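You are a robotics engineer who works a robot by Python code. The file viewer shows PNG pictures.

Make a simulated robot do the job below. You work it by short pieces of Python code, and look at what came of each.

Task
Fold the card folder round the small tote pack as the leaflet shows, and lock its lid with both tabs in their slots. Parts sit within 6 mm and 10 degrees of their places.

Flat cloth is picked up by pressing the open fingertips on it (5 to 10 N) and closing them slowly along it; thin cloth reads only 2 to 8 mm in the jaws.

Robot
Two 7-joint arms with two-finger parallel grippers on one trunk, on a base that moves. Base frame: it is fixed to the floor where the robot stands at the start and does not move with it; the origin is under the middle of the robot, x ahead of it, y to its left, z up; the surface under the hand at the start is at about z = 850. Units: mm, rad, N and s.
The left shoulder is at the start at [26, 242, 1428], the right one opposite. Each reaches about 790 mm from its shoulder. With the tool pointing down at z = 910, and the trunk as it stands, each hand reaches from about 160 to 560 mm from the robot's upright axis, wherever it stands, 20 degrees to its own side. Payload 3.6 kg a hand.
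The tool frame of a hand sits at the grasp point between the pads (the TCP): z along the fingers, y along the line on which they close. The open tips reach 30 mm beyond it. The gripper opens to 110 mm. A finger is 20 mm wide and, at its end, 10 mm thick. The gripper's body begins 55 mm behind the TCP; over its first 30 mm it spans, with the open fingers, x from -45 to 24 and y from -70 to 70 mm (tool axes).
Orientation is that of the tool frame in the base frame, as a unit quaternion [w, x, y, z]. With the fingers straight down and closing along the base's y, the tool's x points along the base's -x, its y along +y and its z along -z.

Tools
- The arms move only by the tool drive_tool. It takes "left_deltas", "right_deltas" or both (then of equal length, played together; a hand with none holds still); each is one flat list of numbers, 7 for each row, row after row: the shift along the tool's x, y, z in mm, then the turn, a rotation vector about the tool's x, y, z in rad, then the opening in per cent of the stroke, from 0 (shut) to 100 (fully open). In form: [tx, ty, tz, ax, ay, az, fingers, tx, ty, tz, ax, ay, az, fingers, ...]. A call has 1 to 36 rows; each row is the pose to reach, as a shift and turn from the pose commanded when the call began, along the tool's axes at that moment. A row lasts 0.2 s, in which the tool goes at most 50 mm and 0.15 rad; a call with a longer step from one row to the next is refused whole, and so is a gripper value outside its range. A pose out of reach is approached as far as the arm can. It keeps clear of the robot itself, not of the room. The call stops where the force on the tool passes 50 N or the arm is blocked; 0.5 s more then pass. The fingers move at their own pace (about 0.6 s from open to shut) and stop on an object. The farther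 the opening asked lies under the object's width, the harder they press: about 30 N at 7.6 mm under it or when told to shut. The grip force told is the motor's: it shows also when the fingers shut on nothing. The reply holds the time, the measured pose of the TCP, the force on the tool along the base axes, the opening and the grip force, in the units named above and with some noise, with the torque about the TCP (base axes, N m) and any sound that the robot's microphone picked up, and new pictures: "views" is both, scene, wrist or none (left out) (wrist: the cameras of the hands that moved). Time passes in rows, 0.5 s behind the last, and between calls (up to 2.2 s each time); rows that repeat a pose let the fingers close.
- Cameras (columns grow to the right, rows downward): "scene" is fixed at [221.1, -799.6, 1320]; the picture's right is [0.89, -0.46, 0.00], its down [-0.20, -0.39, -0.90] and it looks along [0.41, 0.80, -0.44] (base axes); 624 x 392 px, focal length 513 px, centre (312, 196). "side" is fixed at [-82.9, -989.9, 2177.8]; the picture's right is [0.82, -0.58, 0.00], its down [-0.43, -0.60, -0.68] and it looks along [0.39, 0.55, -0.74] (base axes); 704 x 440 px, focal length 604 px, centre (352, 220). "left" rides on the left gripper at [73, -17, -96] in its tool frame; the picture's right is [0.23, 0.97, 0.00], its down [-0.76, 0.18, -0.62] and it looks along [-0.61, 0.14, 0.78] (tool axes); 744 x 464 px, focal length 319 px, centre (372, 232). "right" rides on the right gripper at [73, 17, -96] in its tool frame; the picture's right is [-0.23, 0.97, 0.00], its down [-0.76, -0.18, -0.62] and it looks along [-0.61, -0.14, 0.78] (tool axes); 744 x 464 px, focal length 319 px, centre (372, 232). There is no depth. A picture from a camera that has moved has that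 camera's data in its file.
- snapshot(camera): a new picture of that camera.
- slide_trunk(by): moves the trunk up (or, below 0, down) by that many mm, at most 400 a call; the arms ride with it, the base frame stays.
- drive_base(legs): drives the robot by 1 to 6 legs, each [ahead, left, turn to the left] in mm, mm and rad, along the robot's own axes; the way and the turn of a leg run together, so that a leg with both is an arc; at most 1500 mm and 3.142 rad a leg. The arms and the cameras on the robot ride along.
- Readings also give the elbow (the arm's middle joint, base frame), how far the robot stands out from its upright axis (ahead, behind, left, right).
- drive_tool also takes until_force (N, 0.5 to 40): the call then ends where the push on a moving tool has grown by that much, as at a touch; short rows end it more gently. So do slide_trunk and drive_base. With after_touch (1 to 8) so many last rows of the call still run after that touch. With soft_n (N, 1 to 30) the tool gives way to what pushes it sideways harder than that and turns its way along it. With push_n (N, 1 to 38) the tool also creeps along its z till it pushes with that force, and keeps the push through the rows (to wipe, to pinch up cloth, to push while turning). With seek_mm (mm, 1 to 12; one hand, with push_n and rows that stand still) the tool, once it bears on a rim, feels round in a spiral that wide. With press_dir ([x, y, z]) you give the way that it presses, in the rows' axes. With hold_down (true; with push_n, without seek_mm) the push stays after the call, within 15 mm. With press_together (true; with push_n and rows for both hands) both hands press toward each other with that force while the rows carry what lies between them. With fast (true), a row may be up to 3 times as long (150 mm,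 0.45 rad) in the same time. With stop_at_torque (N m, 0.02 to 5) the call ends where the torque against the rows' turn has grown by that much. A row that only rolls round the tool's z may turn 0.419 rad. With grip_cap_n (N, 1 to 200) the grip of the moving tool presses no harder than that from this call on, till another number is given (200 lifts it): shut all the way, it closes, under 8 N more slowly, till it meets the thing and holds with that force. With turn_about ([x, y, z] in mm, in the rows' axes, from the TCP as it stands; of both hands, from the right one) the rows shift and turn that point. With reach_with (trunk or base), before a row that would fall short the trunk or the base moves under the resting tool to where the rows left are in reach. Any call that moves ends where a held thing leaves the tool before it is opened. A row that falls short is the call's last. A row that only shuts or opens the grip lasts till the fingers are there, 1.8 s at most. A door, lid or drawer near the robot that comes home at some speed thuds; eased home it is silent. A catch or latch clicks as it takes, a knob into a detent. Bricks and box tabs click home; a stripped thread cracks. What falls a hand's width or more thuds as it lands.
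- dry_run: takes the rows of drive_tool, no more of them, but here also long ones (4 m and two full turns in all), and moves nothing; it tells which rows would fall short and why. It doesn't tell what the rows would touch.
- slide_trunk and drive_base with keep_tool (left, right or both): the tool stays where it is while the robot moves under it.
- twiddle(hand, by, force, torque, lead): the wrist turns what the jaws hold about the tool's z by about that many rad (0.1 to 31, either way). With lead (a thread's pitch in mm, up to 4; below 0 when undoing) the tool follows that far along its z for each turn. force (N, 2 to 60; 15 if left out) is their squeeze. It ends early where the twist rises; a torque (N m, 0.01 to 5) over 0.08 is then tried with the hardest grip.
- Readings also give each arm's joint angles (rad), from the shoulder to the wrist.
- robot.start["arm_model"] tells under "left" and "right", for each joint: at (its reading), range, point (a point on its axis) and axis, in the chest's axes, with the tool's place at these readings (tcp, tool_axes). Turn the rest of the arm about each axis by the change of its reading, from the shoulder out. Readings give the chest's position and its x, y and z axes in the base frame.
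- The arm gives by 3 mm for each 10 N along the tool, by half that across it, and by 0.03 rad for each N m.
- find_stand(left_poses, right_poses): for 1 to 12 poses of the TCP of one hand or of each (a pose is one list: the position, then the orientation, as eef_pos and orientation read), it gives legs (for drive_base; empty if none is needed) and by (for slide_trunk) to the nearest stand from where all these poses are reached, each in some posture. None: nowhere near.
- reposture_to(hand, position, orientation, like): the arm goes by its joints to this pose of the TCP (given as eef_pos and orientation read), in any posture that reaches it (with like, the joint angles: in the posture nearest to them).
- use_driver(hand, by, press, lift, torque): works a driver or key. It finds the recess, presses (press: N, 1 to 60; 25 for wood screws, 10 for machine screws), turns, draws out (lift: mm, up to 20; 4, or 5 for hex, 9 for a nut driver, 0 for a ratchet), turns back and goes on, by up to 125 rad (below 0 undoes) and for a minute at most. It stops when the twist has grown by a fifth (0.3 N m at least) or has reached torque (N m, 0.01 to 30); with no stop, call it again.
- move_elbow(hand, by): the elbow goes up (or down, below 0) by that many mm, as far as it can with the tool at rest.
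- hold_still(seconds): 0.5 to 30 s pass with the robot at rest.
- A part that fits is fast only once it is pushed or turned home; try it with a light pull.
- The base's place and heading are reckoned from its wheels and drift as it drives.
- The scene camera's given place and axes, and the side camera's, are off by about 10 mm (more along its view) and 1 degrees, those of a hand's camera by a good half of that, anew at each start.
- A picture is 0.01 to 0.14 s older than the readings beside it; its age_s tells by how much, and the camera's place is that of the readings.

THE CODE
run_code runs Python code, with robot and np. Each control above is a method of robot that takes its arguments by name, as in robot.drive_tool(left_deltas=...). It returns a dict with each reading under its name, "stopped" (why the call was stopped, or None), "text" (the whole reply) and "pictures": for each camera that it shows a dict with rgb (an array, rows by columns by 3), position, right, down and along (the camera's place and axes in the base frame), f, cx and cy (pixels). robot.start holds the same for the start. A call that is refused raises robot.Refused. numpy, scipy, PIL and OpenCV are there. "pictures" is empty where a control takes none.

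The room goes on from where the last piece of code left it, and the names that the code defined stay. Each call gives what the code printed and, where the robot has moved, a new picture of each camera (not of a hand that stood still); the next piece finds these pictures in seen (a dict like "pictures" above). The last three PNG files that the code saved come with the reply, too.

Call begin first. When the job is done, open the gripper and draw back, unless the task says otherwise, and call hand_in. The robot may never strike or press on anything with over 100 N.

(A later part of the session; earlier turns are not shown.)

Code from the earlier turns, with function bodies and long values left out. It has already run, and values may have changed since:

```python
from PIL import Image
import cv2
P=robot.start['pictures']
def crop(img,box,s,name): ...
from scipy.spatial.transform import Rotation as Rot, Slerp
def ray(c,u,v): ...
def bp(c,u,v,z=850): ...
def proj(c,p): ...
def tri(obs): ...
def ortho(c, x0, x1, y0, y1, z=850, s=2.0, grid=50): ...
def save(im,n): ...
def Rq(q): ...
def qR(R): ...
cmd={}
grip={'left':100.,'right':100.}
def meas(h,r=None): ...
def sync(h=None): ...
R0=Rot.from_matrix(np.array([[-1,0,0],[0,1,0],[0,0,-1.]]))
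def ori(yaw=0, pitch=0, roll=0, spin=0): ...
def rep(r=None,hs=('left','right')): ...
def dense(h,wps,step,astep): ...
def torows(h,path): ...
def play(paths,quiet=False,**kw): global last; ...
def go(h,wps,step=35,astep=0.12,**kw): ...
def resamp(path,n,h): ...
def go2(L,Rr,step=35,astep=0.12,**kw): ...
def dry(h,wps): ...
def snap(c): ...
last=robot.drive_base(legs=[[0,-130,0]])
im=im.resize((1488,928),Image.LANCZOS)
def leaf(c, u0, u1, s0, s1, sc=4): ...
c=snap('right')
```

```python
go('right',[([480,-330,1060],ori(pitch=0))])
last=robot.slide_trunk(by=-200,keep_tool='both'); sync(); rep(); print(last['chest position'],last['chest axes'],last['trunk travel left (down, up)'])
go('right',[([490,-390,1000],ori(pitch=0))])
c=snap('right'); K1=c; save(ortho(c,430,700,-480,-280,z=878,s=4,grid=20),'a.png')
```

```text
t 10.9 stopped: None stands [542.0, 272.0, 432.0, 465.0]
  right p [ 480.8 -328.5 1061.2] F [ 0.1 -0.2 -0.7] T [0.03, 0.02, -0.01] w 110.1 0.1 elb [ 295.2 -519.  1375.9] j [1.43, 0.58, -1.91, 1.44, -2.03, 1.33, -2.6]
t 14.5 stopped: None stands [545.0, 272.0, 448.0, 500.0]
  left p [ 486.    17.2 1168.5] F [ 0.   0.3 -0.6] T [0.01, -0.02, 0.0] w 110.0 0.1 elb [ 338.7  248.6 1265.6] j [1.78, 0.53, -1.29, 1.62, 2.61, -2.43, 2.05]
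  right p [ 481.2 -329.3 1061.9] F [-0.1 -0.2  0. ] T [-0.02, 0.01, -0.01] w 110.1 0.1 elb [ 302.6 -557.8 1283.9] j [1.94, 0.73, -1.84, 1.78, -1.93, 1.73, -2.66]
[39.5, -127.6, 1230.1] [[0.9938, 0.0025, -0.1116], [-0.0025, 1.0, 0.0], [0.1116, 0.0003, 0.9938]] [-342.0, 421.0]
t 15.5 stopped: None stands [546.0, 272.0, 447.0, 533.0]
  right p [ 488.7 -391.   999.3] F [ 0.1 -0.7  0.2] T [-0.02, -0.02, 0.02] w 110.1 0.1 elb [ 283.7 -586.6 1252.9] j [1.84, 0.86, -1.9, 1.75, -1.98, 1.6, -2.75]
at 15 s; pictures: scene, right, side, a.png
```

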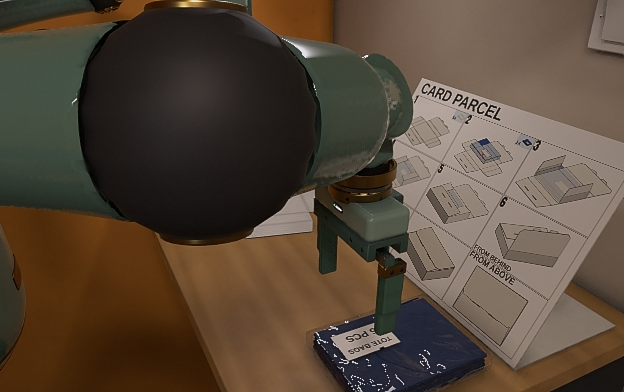

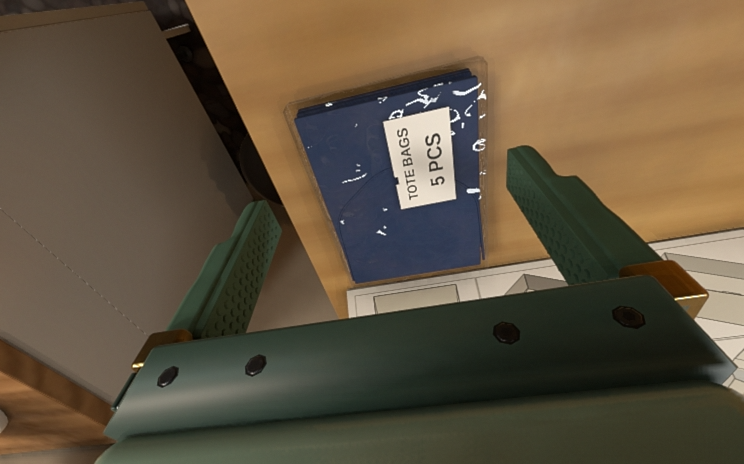

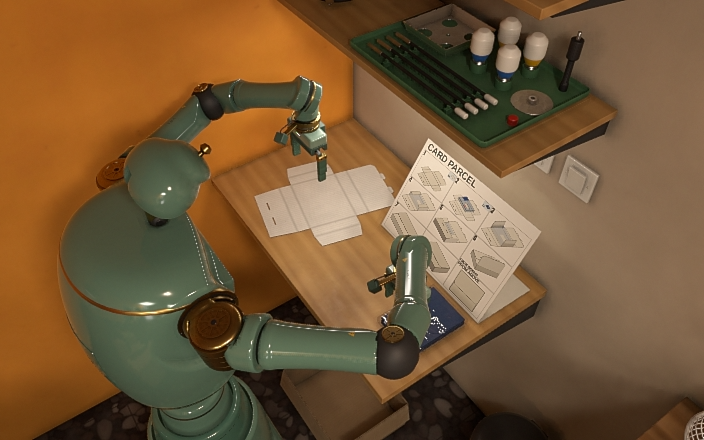

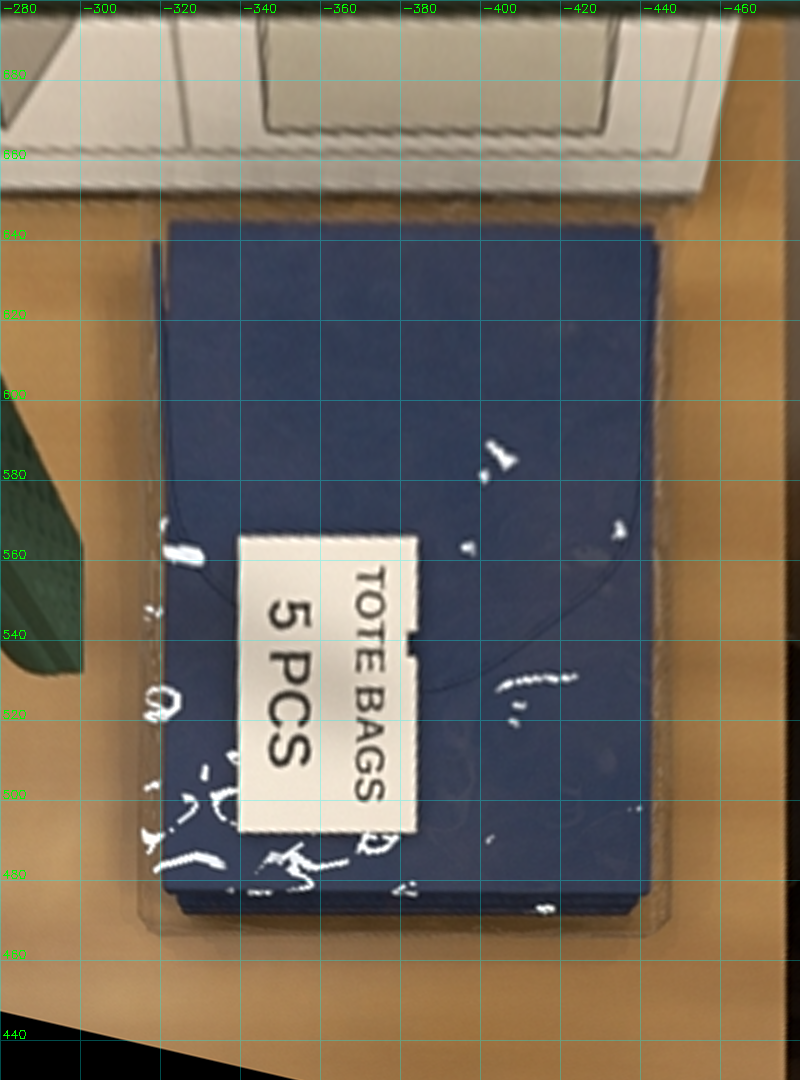

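```python
go('left',[([440,150,1100],ori(yaw=0))])
F0=snap('left')
go('right',[([470,-250,1000],ori(yaw=30)),([480,-110,940],ori(yaw=75,pitch=25))])
c=snap('right'); F1=c
im=Image.fromarray(c['rgb']).rotate(180); im=im.resize((1488,928),Image.LANCZOS); im.save('a.png')
```

```text
t 16.9 stopped: None stands [542.0, 272.0, 560.0, 533.0]
  left p [ 441.4  150.1 1097.2] F [-1.1  0.2  0.4] T [0.02, 0.0, 0.0] w 110.0 0.1 elb [ 254.9  357.8 1214. ] j [1.6, 0.99, -1.25, 1.94, 2.46, -2.29, 1.79]
resync right miss [  4.7  63.3 -27.3] 0.409
t 19.4 stopped: None stands [540.0, 272.0, 558.0, 373.0]
  right p [ 475.3 -173.3  967.3] F [-0.2  0.4 -0.3] T [0.0, -0.01, 0.01] w 110.1 0.1 elb [ 354.2 -429.8 1316. ] j [2.03, 0.27, -2.28, 1.74, -1.54, 0.81, -3.01]
  !! right hand out of reach, approached as far as the arm can: row 10 (row 10: joint 7 at its end (1 is at the shoulder); short by 13.0 mm and 0.07 rad)
at 19 s; pictures: scene, right, left, side, a.png
```

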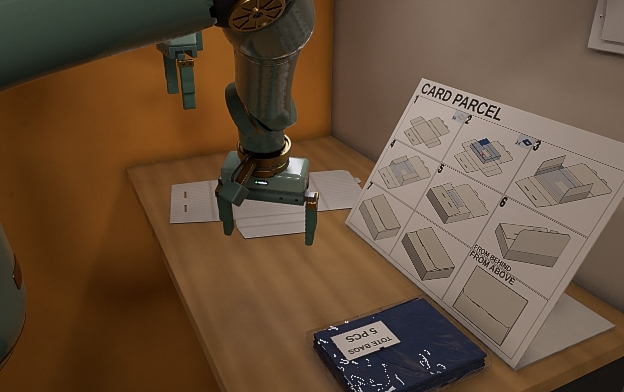

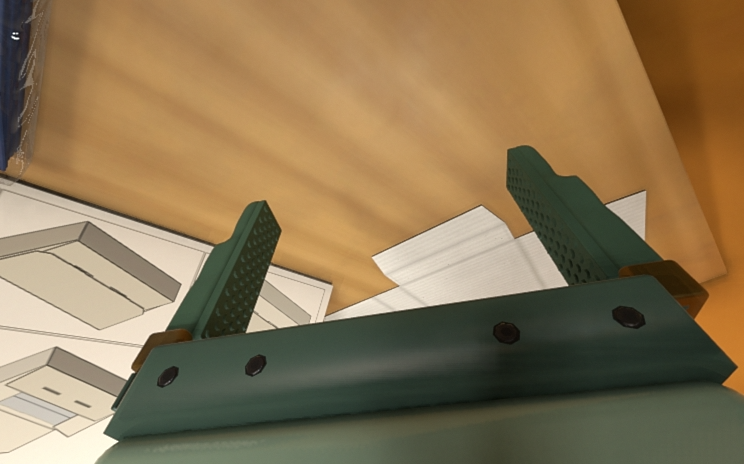

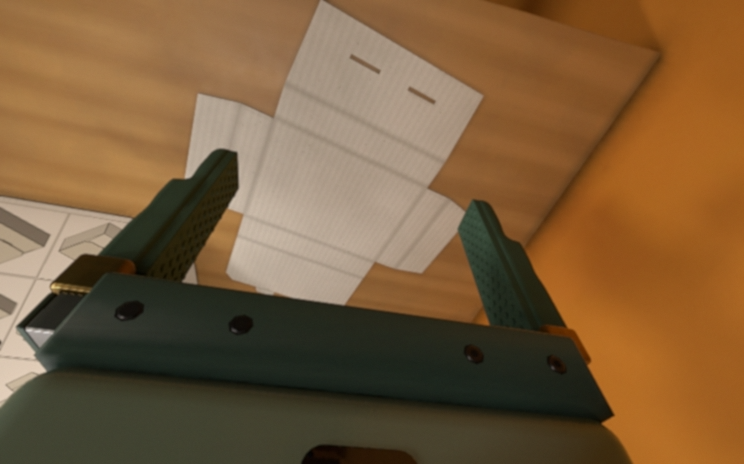

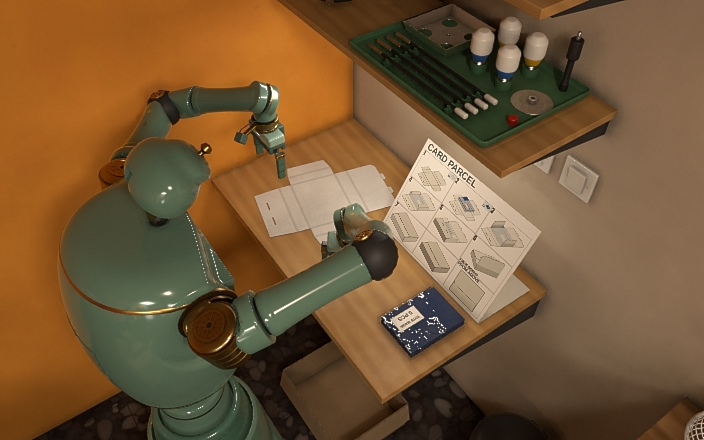

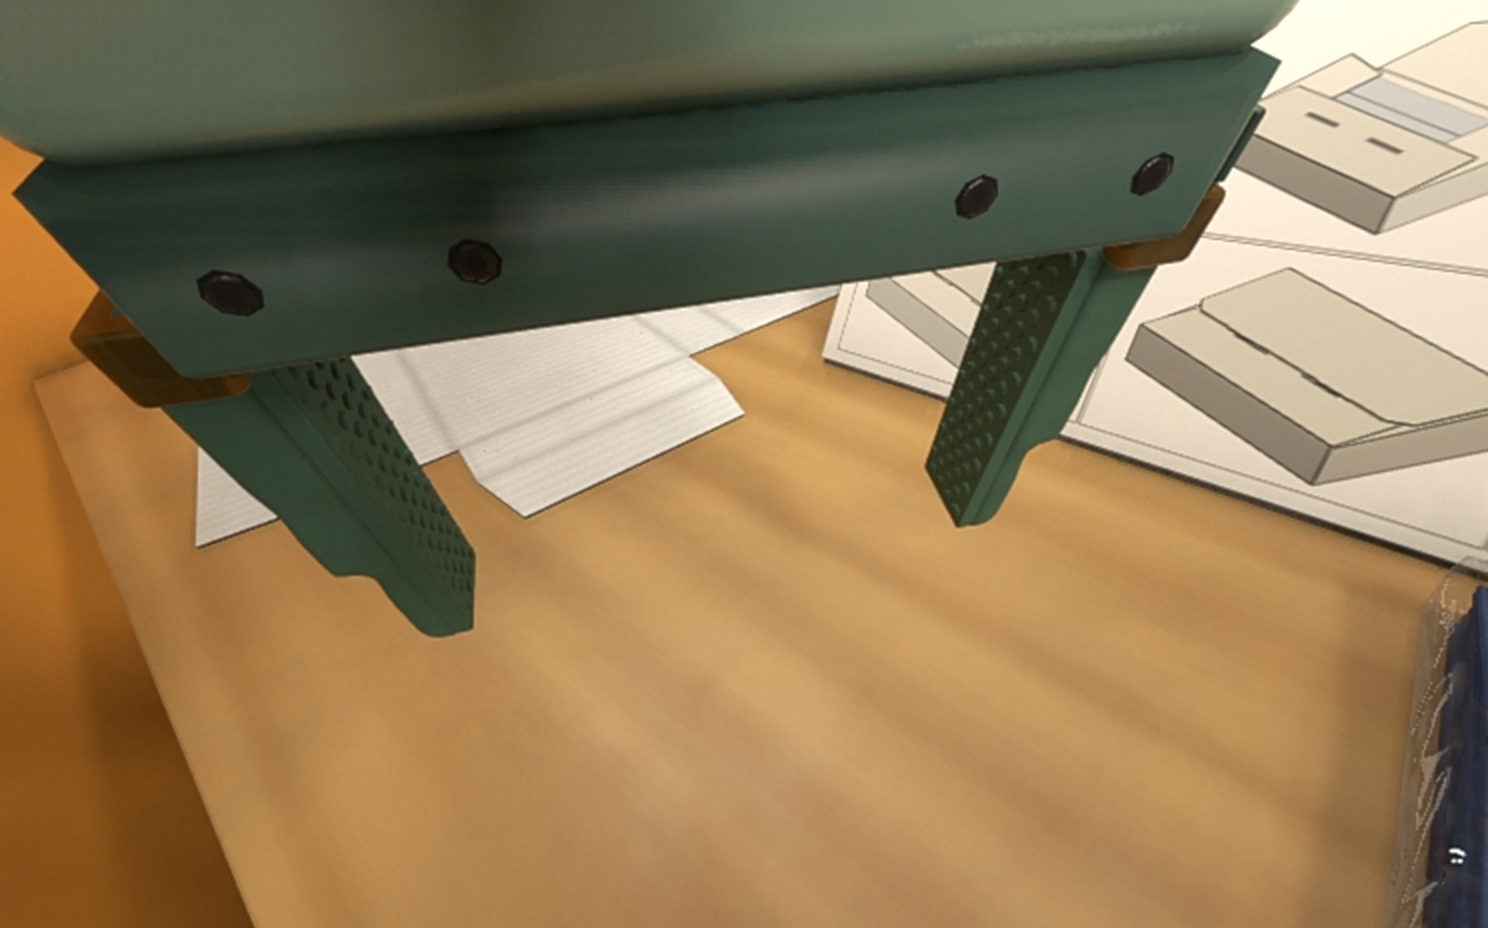

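```python
from scipy.optimize import least_squares
AM=robot.start['arm_model']
def fk(h,q,r=None):
    r=r or last
    m=AM[h]; Rm=np.eye(3); t=np.zeros(3); pts=[]
    for i in range(7):
        a=np.array(m['axis'][i]); a=a/np.linalg.norm(a); p=np.array(m['point'][i])
        pts.append(Rm@p+t)
        Ri=Rot.from_rotvec(a*(q[i]-m['at'][i])).as_matrix()
        t=Rm@(p-Ri@p)+t; Rm=Rm@Ri
    Cc=np.array(r['chest axes']).T; cp=np.array(r['chest position'])
    return cp+Cc@(Rm@np.array(m['tcp'])+t), Rot.from_matrix(Cc@Rm@np.array(m['tool_axes']).T), [cp+Cc@p for p in pts]
for h in ('left','right'):
    p,R,pts=fk(h,last[h+'_joint angles']); print(h,p,meas(h)[0],(R.inv()*meas(h)[1]).magnitude(),pts[1],pts[3],pts[5])
def ik(h,p,R,q0,w=0.02,elb=None,r=None):
    rg=np.array(AM[h]['range']); q0=np.clip(np.array(q0,float),rg[:,0]+1e-3,rg[:,1]-1e-3)
    def f(q):
        pp,RR,pts=fk(h,q,r)
        e=list((pp-p)/100)+list((RR.inv()*R).as_rotvec()*2)+list(w*(q-q0))
        if elb is not None: e.append((pts[3][2]-elb)/1000)
        return e
    s=least_squares(f,q0,bounds=(rg[:,0],rg[:,1]),max_nfev=60)
    pp,RR,pts=fk(h,s.x,r)
    return s.x,np.linalg.norm(pp-p),(RR.inv()*R).magnitude(),pts[3]
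def showik(h,p,R,seeds=None,**k):
    sg=1 if h=='left' else -1
    q=last[h+'_joint angles']
    for s in seeds or [list(q[:4])+[a,b,c] for a in(-1.5,1.5) for b in (-1.6,1.6) for c in (-2,2)]:
        x,e,ea,el=ik(h,np.array(p,float),R,s,**k)
        if e<3 and ea<0.03: print(h,np.round(x,2).tolist(),'elbow',el)
print('right yaw0'); showik('right',[480,-250,950],ori(0))
print('right yaw90'); showik('right',[480,-250,950],ori(90))
print('left yaw0'); showik('left',[480,0,950],ori(0))
print('left yaw-90'); showik('left',[480,0,950],ori(-90))
```

```text
left [ 440.5  149.2 1100.4] [ 438.9  150.4 1100.7] 0.0018454266043654783 [  58.4  113.  1228.6] [ 254.2  357.2 1213.6] [ 440.3  149.2 1290.4]
right [ 475.6 -174.6  967. ] [ 475.3 -173.3  967.3] 0.002352507737231217 [  59.6 -370.5 1228.7] [ 354.5 -431.4 1315.4] [ 455.7 -215.3 1151.5]
right yaw0
right [2.14, 0.17, -2.57, 1.67, -1.2, 0.84, -2.37] elbow [ 348.2 -405.8 1345.4]
right [1.94, 0.38, -2.22, 1.67, -1.68, 1.19, -2.32] elbow [ 352.8 -464.1 1287.6]
right [1.79, 0.46, -2.0, 1.67, 2.03, -1.4, 1.58] elbow [ 350.4 -485.7 1247.1]
right [2.14, 0.17, -2.57, 1.67, 2.38, -0.84, 1.21] elbow [ 348.2 -405.8 1345.5]
right yaw90
right [2.14, 0.17, -2.57, 1.67, -1.2, 0.84, 2.34] elbow [ 348.2 -405.8 1345.4]
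right [1.92, 0.39, -2.2, 1.67, -1.7, 1.21, 2.39] elbow [ 352.7 -466.9 1283.4]
right [2.07, 0.26, -2.44, 1.67, 2.25, -0.97, -0.24] elbow [ 351.4 -431.4 1325.4]
right [1.66, 0.5, -1.82, 1.67, 1.98, -1.57, 0.07] elbow [ 346.5 -495.8 1214.7]
right [2.14, 0.17, -2.57, 1.67, 2.38, -0.84, -0.36] elbow [ 348.2 -405.8 1345.4]
right [2.14, 0.17, -2.57, 1.67, -1.2, 0.84, 2.34] elbow [ 348.3 -405.7 1345.4]
left yaw0
left [1.64, 0.52, -1.8, 1.67, -2.1, 1.58, -2.45] elbow [ 342.2  244.6 1211. ]
left [1.4, 0.54, -1.47, 1.68, 1.93, -1.88, 1.73] elbow [ 331.1  248.  1153.5]
left [0.87, 0.28, -0.7, 1.67, 2.59, 2.86, 2.67] elbow [ 285.5  180.1 1023.4]
left yaw-90
left [1.58, 0.53, -1.72, 1.67, -2.18, 1.66, 2.23] elbow [ 339.9  246.9 1196.7]
left [1.59, 0.53, -1.73, 1.67, 1.97, -1.65, 0.08] elbow [ 340.2  246.7 1198.3]
left [1.29, 0.52, -1.32, 1.67, 1.91, -2.03, 0.2] elbow [ 324.2  243.6 1126.1]
left [2.14, 0.18, -2.57, 1.67, 2.37, -0.84, -0.37] elbow [ 346.4  154.9 1344.8]
left [0.93, 0.33, -0.8, 1.67, 2.86, 2.67, 1.34] elbow [ 292.7  195.5 1037.5]
at 19 s; pictures: none, as the robot has not moved
```

```python
go('left',[([440,40,1080],ori(yaw=0))])
go('right',[([380,-330,1080],ori(yaw=0))])
x,e,ea,el=ik('right',np.array([380,-330,1080.]),ori(45),list(last['right_joint angles'][:4])+[2.0,-1.6,0.8]);print(np.round(x,2).tolist(),e,ea,el)
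try:
    last=robot.reposture_to(hand='right',position=[380,-330,1080],orientation=qR(ori(45)),like=[float(v) for v in x]); sync('right'); rep()
except robot.Refused as ex: print(ex)
```

```text
t 20.9 stopped: None stands [540.0, 272.0, 490.0, 373.0]
  left p [ 440.8   41.6 1077.7] F [0.5 0.5 0.1] T [-0.04, 0.0, 0.01] w 110.0 0.2 elb [ 313.8  291.8 1204.8] j [1.58, 0.7, -1.3, 1.93, 2.37, -2.24, 2.02]
t 23.2 stopped: None stands [499.0, 272.0, 490.0, 520.0]
  right p [ 380.1 -329.5 1080.1] F [0.6 0.1 0.2] T [-0.02, 0.03, 0.01] w 110.1 0.0 elb [ 254.2 -571.7 1363.2] j [2.39, 0.78, -2.24, 2.21, -1.65, 1.41, -2.34]
[2.34, 0.8, -2.18, 2.2, 2.3, -1.47, 0.85] 0.0033671995257054423 3.126576700344841e-05 [ 256.  -577.3 1355.5]
t 28.1 stopped: None stands [499.0, 272.0, 489.0, 524.0]
  left p [ 440.6   39.9 1077.6] F [-1.6 -0.4 -0.2] T [-0.04, 0.0, 0.0] w 110.0 0.3 elb [ 314.   293.4 1202.8] j [1.58, 0.7, -1.3, 1.93, 2.38, -2.25, 2.02]
  right p [ 381.3 -330.6 1080.6] F [ 0.9  1.2 -0.1] T [-0.03, -0.02, 0.0] w 110.1 0.1 elb [ 259.6 -578.4 1352.3] j [2.35, 0.81, -2.18, 2.2, 2.31, -1.48, 0.85]
at 28 s; pictures: scene, right, left, side
```

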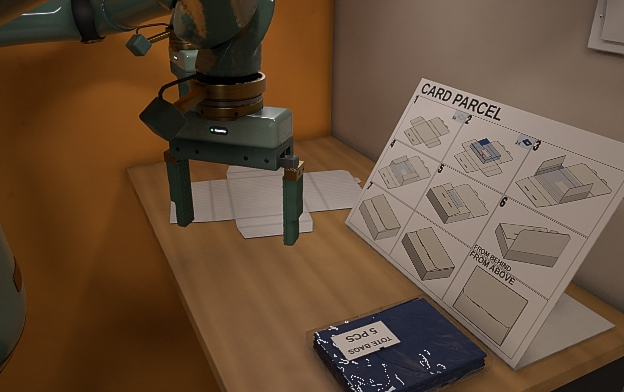

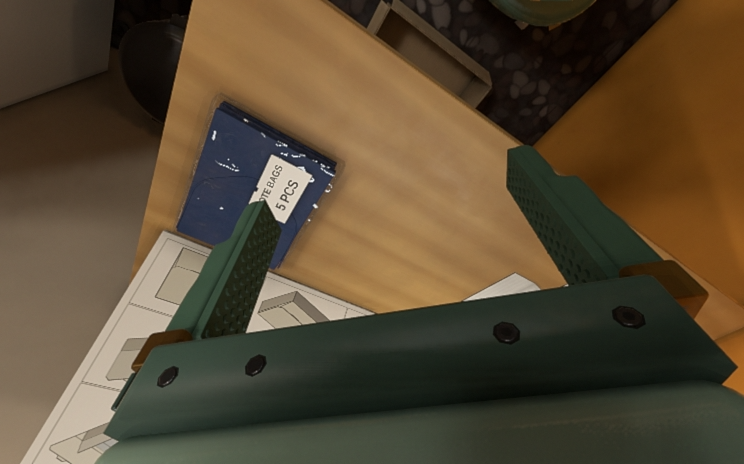

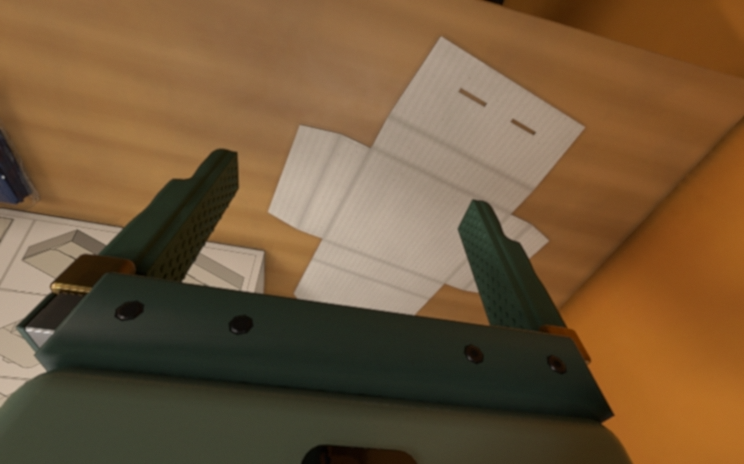

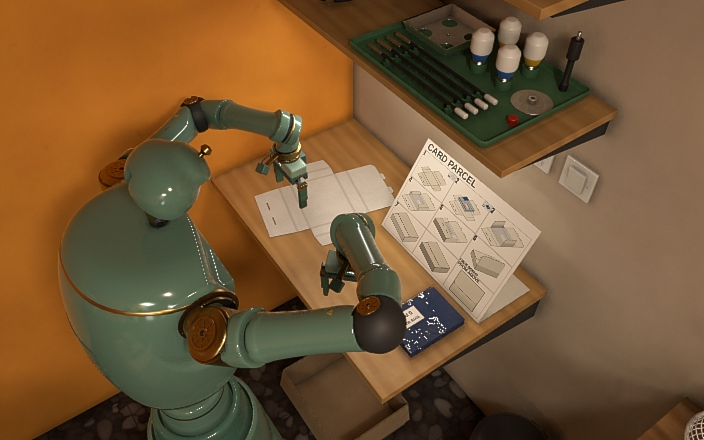

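```python
def rel(h,d): return cmd[h][0]+np.array(d,float)
def touch(h,d,f=3,step=2.5,**k):
    return go(h,[(rel(h,d),)],step=step,until_force=f,**k)
go('right',[([450,-230,1000],ori(45)),([450,-230,895],)],quiet=True)
touch('right',[0,0,-25],step=1.5)
last=robot.hold_still(seconds=0.5); rep(hs=['right'])
go('right',[([450,-230,900],None,0),([450,-230,900],),([450,-230,900],),([450,-230,900],)],quiet=True)
touch('right',[0,0,-30],step=1.5)
last=robot.hold_still(seconds=0.5); rep(hs=['right'])
go('right',[([450,-230,900],None,0)],quiet=True)
CR=snap('right'); 
im=Image.fromarray(CR['rgb']).crop((250,80,550,350)).resize((1200,1080),Image.LANCZOS); im.save('a.png')
```

```text
resync right miss [ 1.4  0.8 -9.6] 0.007
t 33.0 stopped: stopped in row 12 (right hand): the force on the tool changed by as much as was asked; the commanded pose now lies on the row's line, as far along as the tool got stands [507.0, 272.0, 489.0, 399.0]
  right p [ 448.6 -230.8  879.6] F [-0.6  0.2  1.2] T [-0.04, -0.02, -0.06] w 110.0 0.0 elb [ 359.7 -454.8 1231.7] j [1.76, 0.35, -2.18, 1.7, 1.89, -1.16, 0.86]
t 33.5 stopped: None stands [507.0, 272.0, 489.0, 399.0]
  right p [ 448.6 -230.8  879.6] F [-2.2 -0.4  1.3] T [-0.07, -0.04, -0.03] w 110.0 0.1 elb [ 359.7 -454.8 1231.7] j [1.76, 0.35, -2.18, 1.7, 1.89, -1.16, 0.86]
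resync right miss [-0.5  0.1 -8.8] 0.0
t 38.1 stopped: stopped in row 16 (right hand): the force on the tool changed by as much as was asked; the commanded pose now lies on the row's line, as far along as the tool got stands [507.0, 272.0, 489.0, 399.0]
  right p [ 450.5 -230.1  878.8] F [-0.8 -0.5  1.6] T [0.01, 0.02, -0.04] w 0.0 23.1 elb [ 360.  -454.2 1228.5] j [1.76, 0.35, -2.18, 1.69, 1.89, -1.16, 0.86]
t 38.6 stopped: None stands [507.0, 272.0, 489.0, 399.0]
  right p [ 450.5 -230.1  878.8] F [-1.8 -0.7  1.5] T [0.03, 0.03, 0.0] w 0.0 22.9 elb [ 360.  -454.2 1228.5] j [1.76, 0.35, -2.18, 1.69, 1.89, -1.16, 0.86]
at 39 s; pictures: scene, right, side, a.png
```

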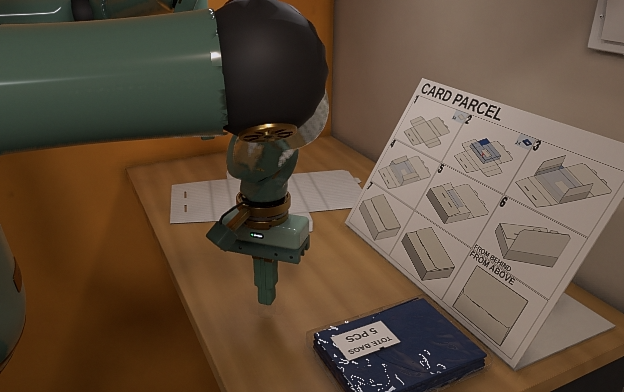

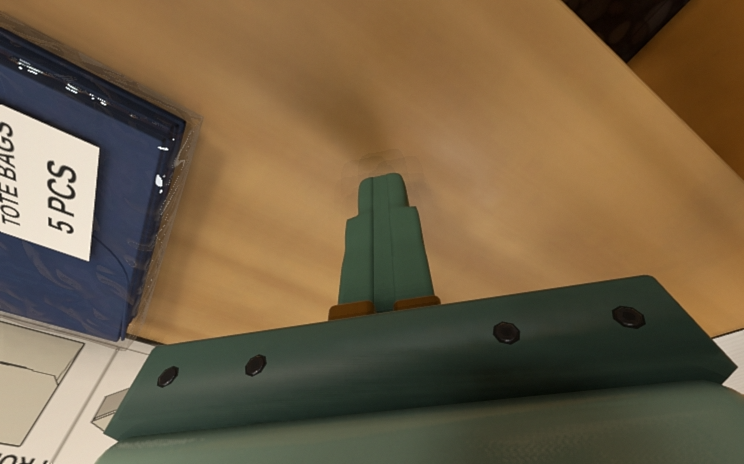

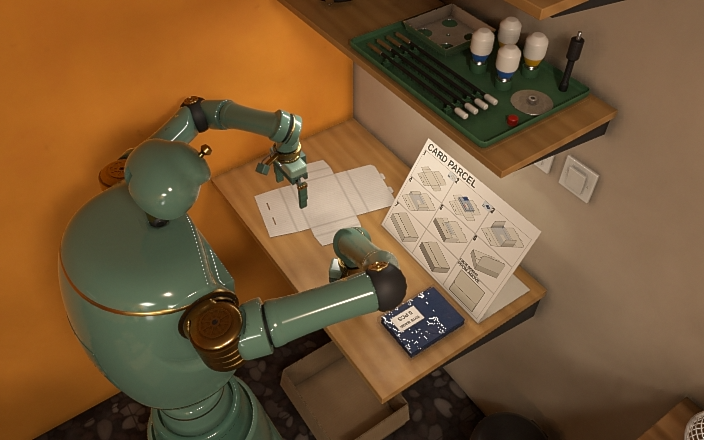

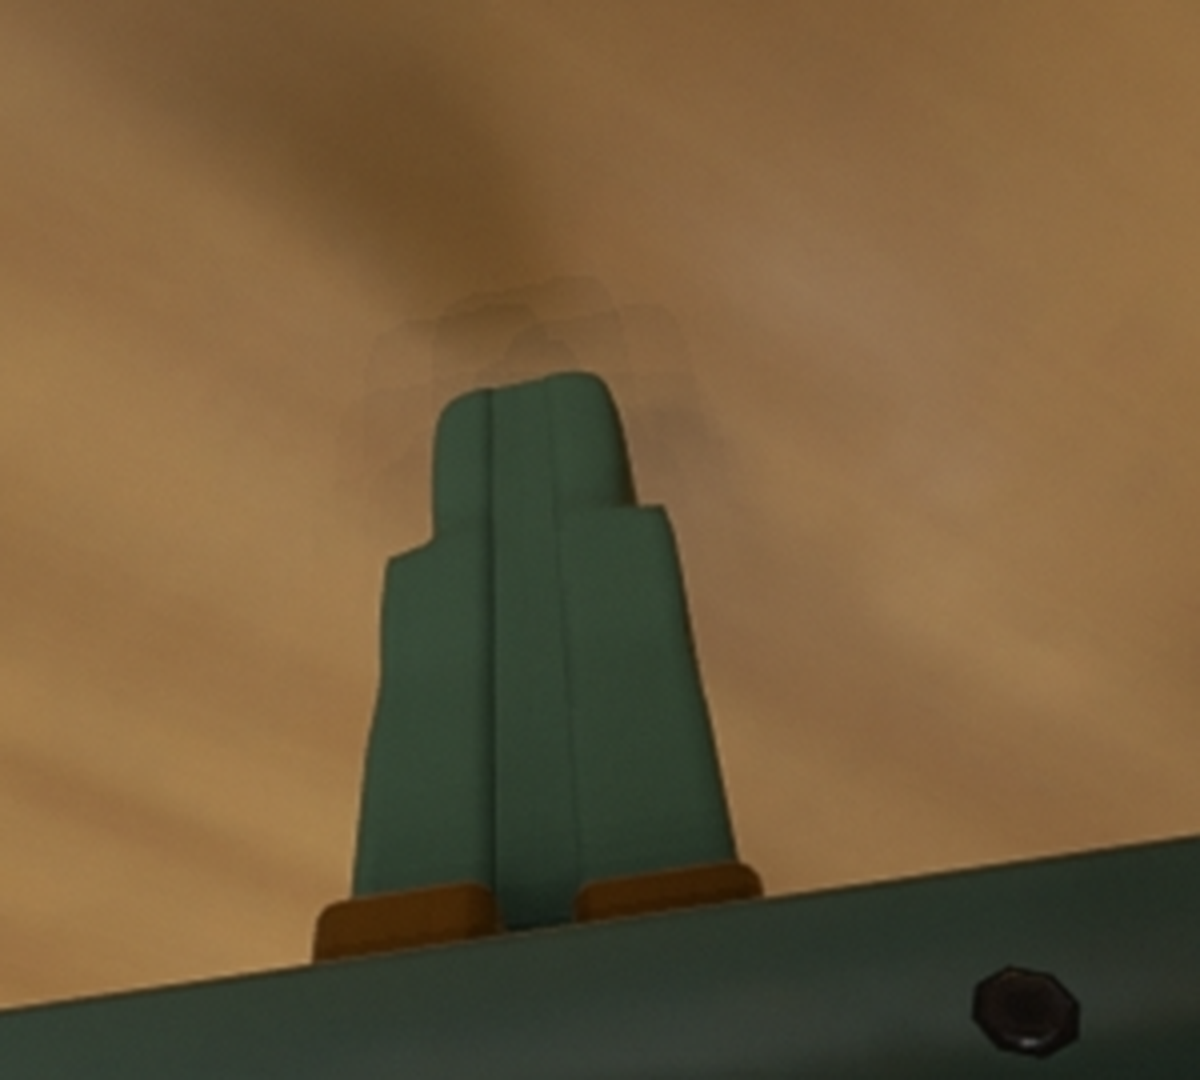

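```python
go('right',[([430,-300,1030],ori(45),100)],quiet=True)
views=[]
def take(h,tag=''):
    r=robot.snapshot(camera=h); c=dict(r['pictures'][h]); c['hand']=h
    c['tcp']=meas(h,r) if h+'_eef_pos' in r else meas(h)
    return c
for p,R in [([470,60,1080],ori(15,-8)),([520,130,1040],ori(-13,-15)),([560,70,1020],ori(-13,-15))]:
    go('left',[(p,R)]); robot.hold_still(seconds=0.5); views.append(take('left'))
print(views[-1].keys(),views[-1]['tcp'][0])
save(ortho(views[1],400,850,-80,350,z=851,s=2.5,grid=50),'a.png')
```

```text
t 42.4 stopped: None stands [553.0, 272.0, 488.0, 486.0]
  left p [ 470.8   59.3 1079. ] F [-0.8 -0.5 -0.8] T [-0.02, -0.02, 0.04] w 110.0 0.0 elb [ 317.3  288.8 1217. ] j [1.64, 0.69, -1.37, 1.7, 2.49, -2.24, 2.09]
t 44.4 stopped: None stands [623.0, 272.0, 474.0, 486.0]
  left p [ 520.8  129.1 1037.2] F [-0.4 -0.1  0.3] T [0.0, -0.01, 0.0] w 110.0 0.0 elb [ 327.9  274.1 1191. ] j [1.53, 0.63, -1.32, 1.33, 2.52, -2.5, 1.46]
t 46.6 stopped: None stands [659.0, 272.0, 402.0, 486.0]
  left p [ 560.4   67.7 1018.3] F [-0.2 -0.8 -0.3] T [0.0, 0.01, 0.04] w 110.0 0.0 elb [ 358.3  198.1 1181. ] j [1.52, 0.37, -1.3, 1.02, 2.38, -2.46, 1.37]
dict_keys(['position', 'right', 'down', 'along', 'f', 'cx', 'cy', 'age_s', 'rgb', 'hand', 'tcp']) [ 560.4   67.7 1018.3]
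at 47 s; pictures: scene, right, left, side, a.png
```

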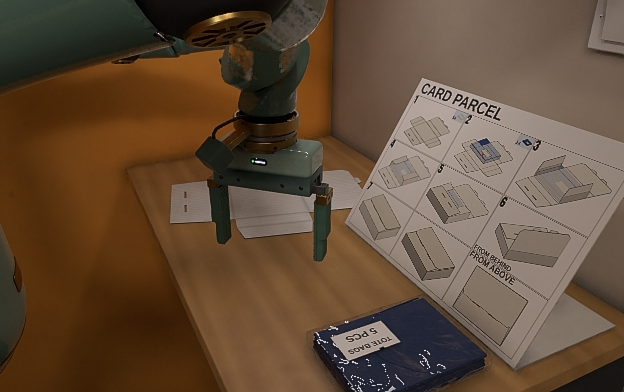

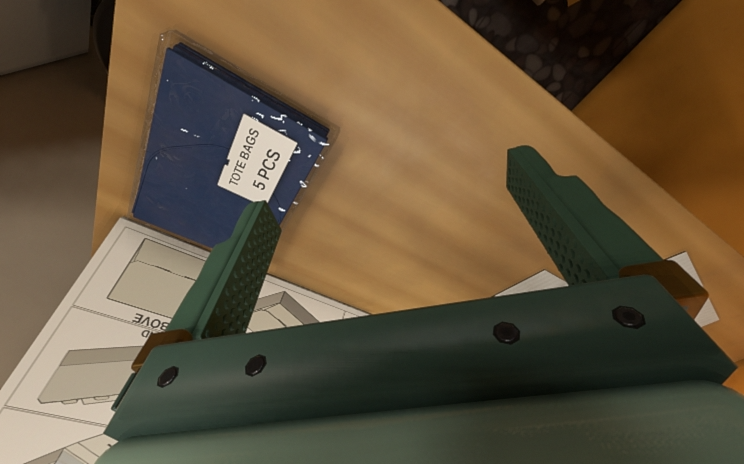

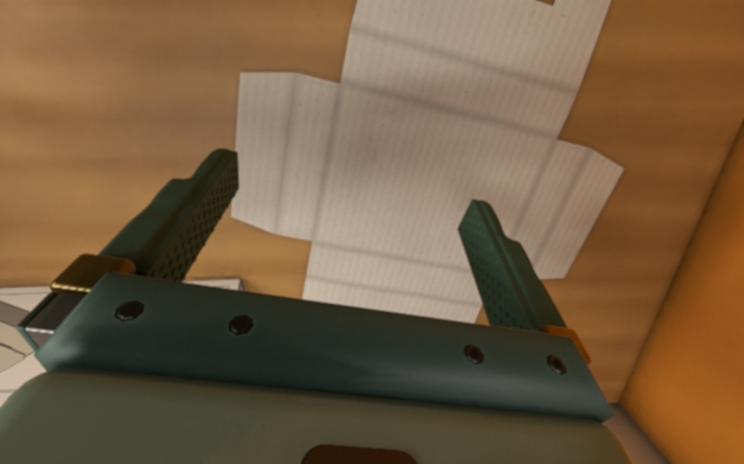

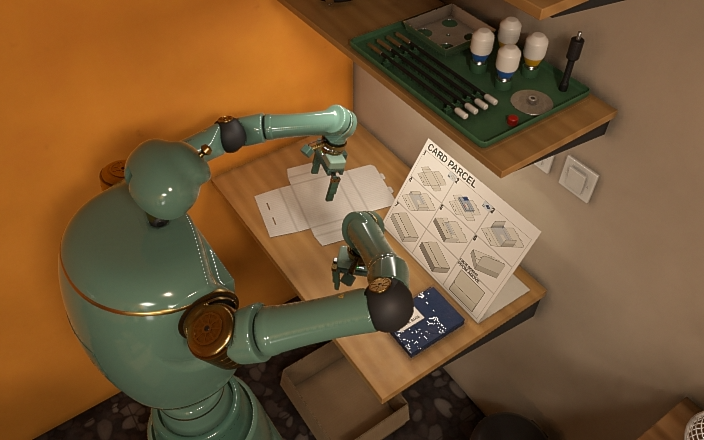

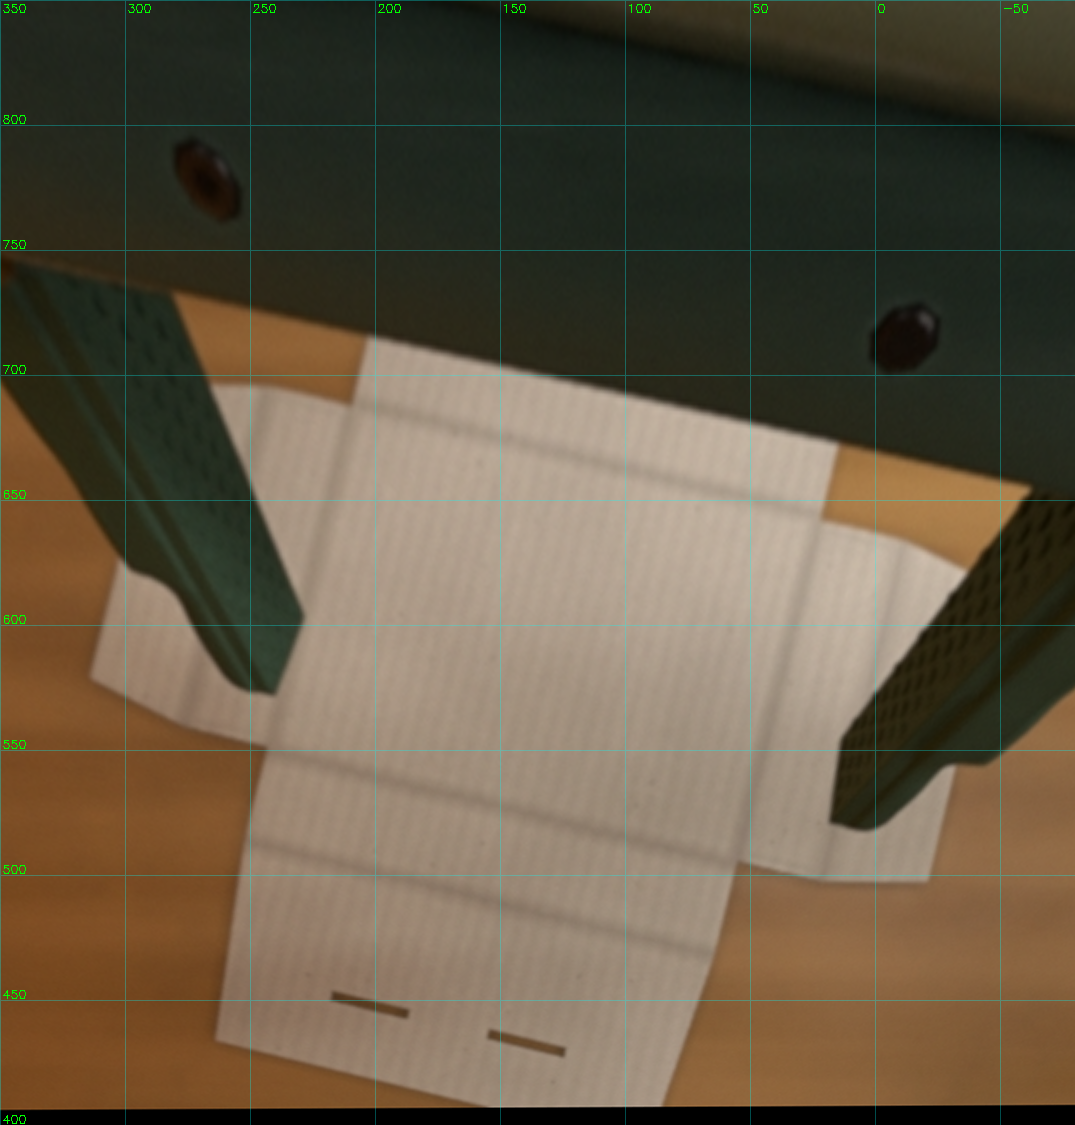

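```python
go('left',[([586,134.5,960],ori(-13.7)),([586,134.5,892],)])
touch('left',[0,0,-20],step=1.5)
z=cmd['left'][0][2]
go('left',[([586,134.5,z],),([586,134.5,z],),([586,134.5,z],),([560,120,z],ori(-7)),([520,95,z],ori(0))],step=8,astep=0.03,push_n=5)
```

```text
t 48.7 stopped: None stands [645.0, 272.0, 442.0, 486.0]
  left p [584.  132.  888.3] F [ 0.  -0.6 -0.4] T [0.01, 0.0, -0.01] w 110.0 0.0 elb [ 315.2  236.9 1095.5] j [1.17, 0.49, -1.05, 1.07, 1.67, -1.91, 0.84]
resync left miss [ -0.9   0.8 -10.8] 0.004
t 50.8 stopped: stopped in row 8 (left hand): the force on the tool changed by as much as was asked; the commanded pose now lies on the row's line, as far along as the tool got stands [647.0, 272.0, 440.0, 486.0]
  left p [586.9 133.7 882.8] F [ 0.3 -0.6  1.5] T [0.02, 0.0, -0.01] w 110.0 0.0 elb [ 316.8  235.1 1093.8] j [1.16, 0.48, -1.05, 1.05, 1.65, -1.89, 0.81]
resync left miss [0.3 0.  0.9] 0.004
t 53.8 stopped: None stands [572.0, 272.0, 476.0, 486.0]
  left p [519.7  95.  881.9] F [0.9 1.  4.2] T [-0.12, 0.0, -0.04] w 109.9 0.0 elb [ 288.1  271.3 1079.9] j [1.08, 0.61, -1.12, 1.47, 1.7, -1.94, 1.37]
at 54 s; pictures: scene, left, side
```

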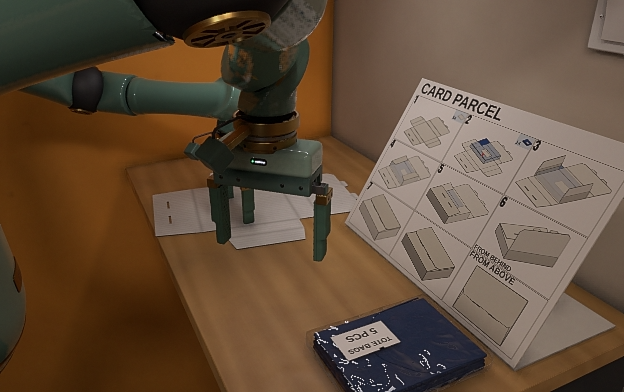

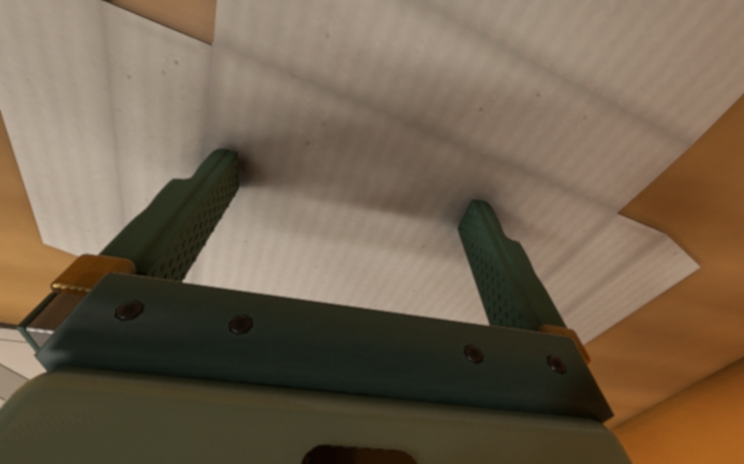

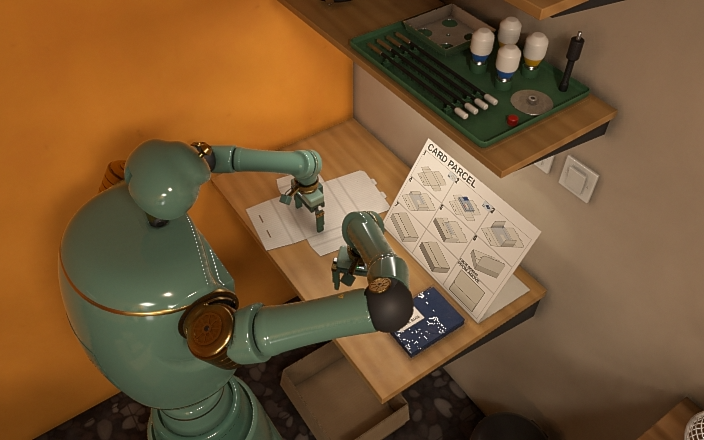

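```python
z=cmd['left'][0][2]
go('left',[([520,95,z],),([450,60,z],),([439,20,z],)],step=8,astep=0.03,push_n=5)
c=take('left'); save(ortho(c,250,700,-200,250,z=852,s=2.2,grid=50),'a.png')
```

```text
resync left miss [ 0.8  0.  -0.4] 0.002
t 57.7 stopped: None stands [494.0, 272.0, 465.0, 486.0]
  left p [438.2  20.  882.3] F [1.4 2.5 5.1] T [-0.09, -0.02, 0.07] w 109.6 0.1 elb [ 284.2  266.5 1068.5] j [1.05, 0.6, -1.25, 1.81, 1.71, -1.99, 1.76]
at 58 s; pictures: scene, left, side, a.png
```

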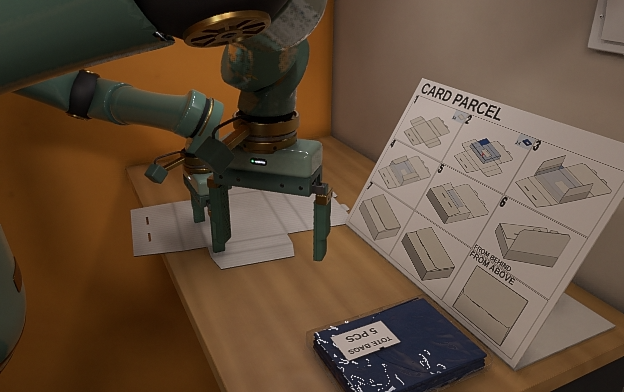

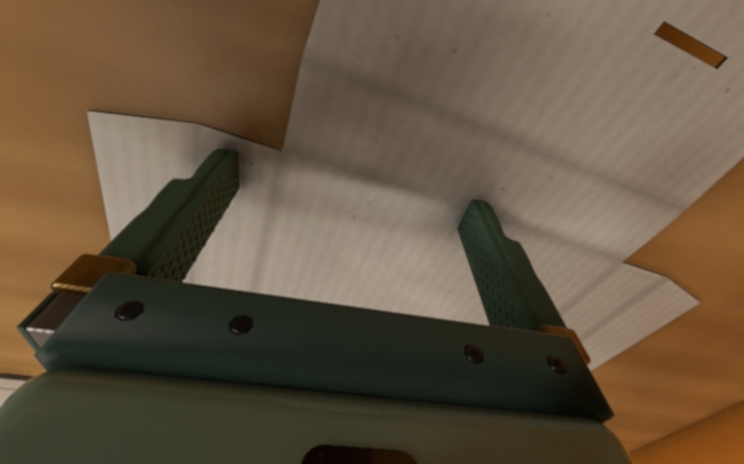

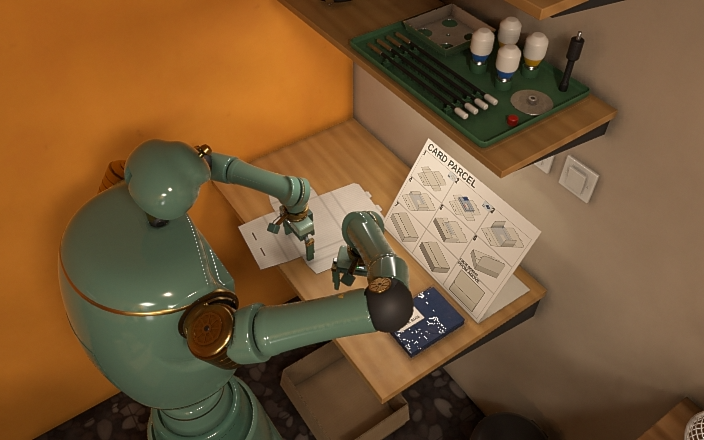

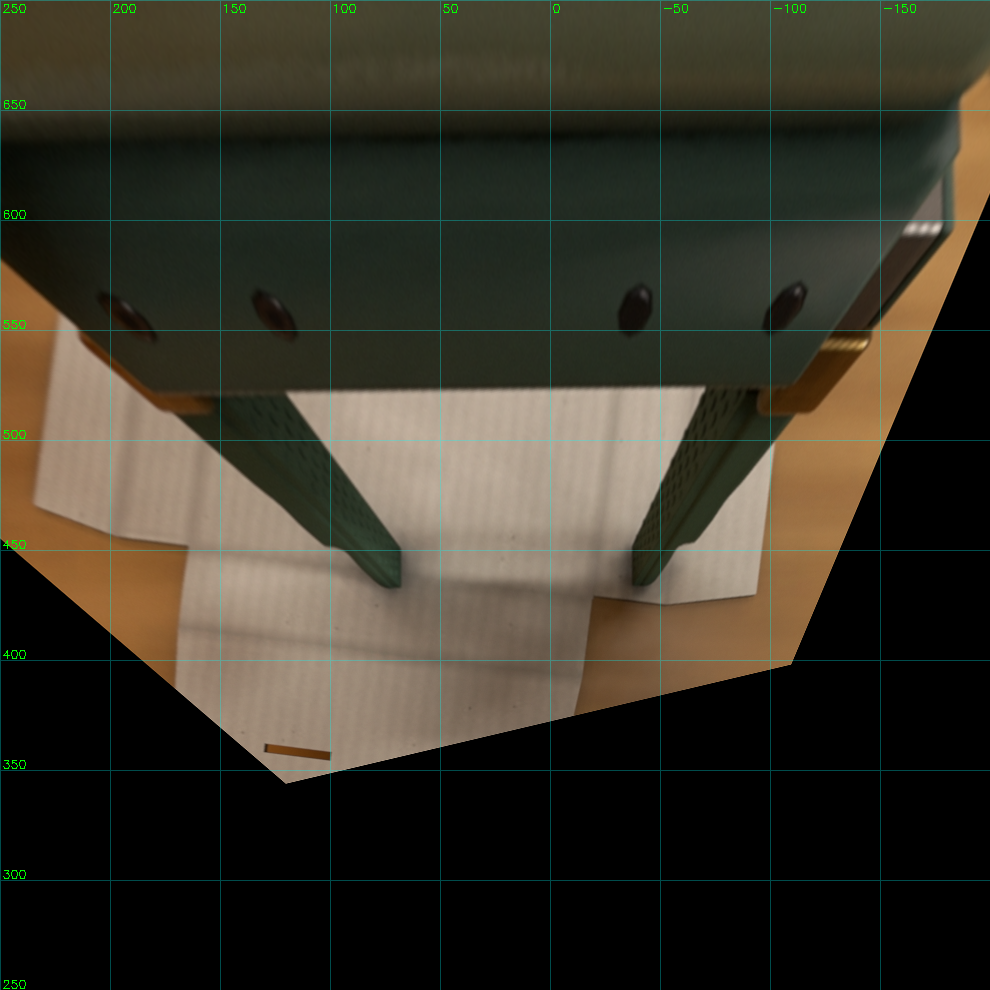

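```python
go('left',[([439,20,930],),([520,40,1060],ori(0,5))],quiet=True)
c=take('left'); save(ortho(c,350,800,-200,250,z=852,s=2.2,grid=50),'a.png')
s=snap('scene')
a=np.hstack([P['scene']['rgb'][160:260,290:400],s['rgb'][160:260,290:400]])
Image.fromarray(a).resize((1320,600),Image.LANCZOS).save('b.png')
def shift(a,b,box):
    f=lambda i:np.float32(cv2.cvtColor(i[box[1]:box[3],box[0]:box[2]],cv2.COLOR_RGB2GRAY))
    return cv2.phaseCorrelate(f(a),f(b))
print(shift(P['scene']['rgb'],s['rgb'],(430,90,600,300)))
```

```text
((0.005840839055665015, 0.0007968320723392708), 0.9973626035231131)
at 60 s; pictures: scene, left, side, a.png, b.png
```

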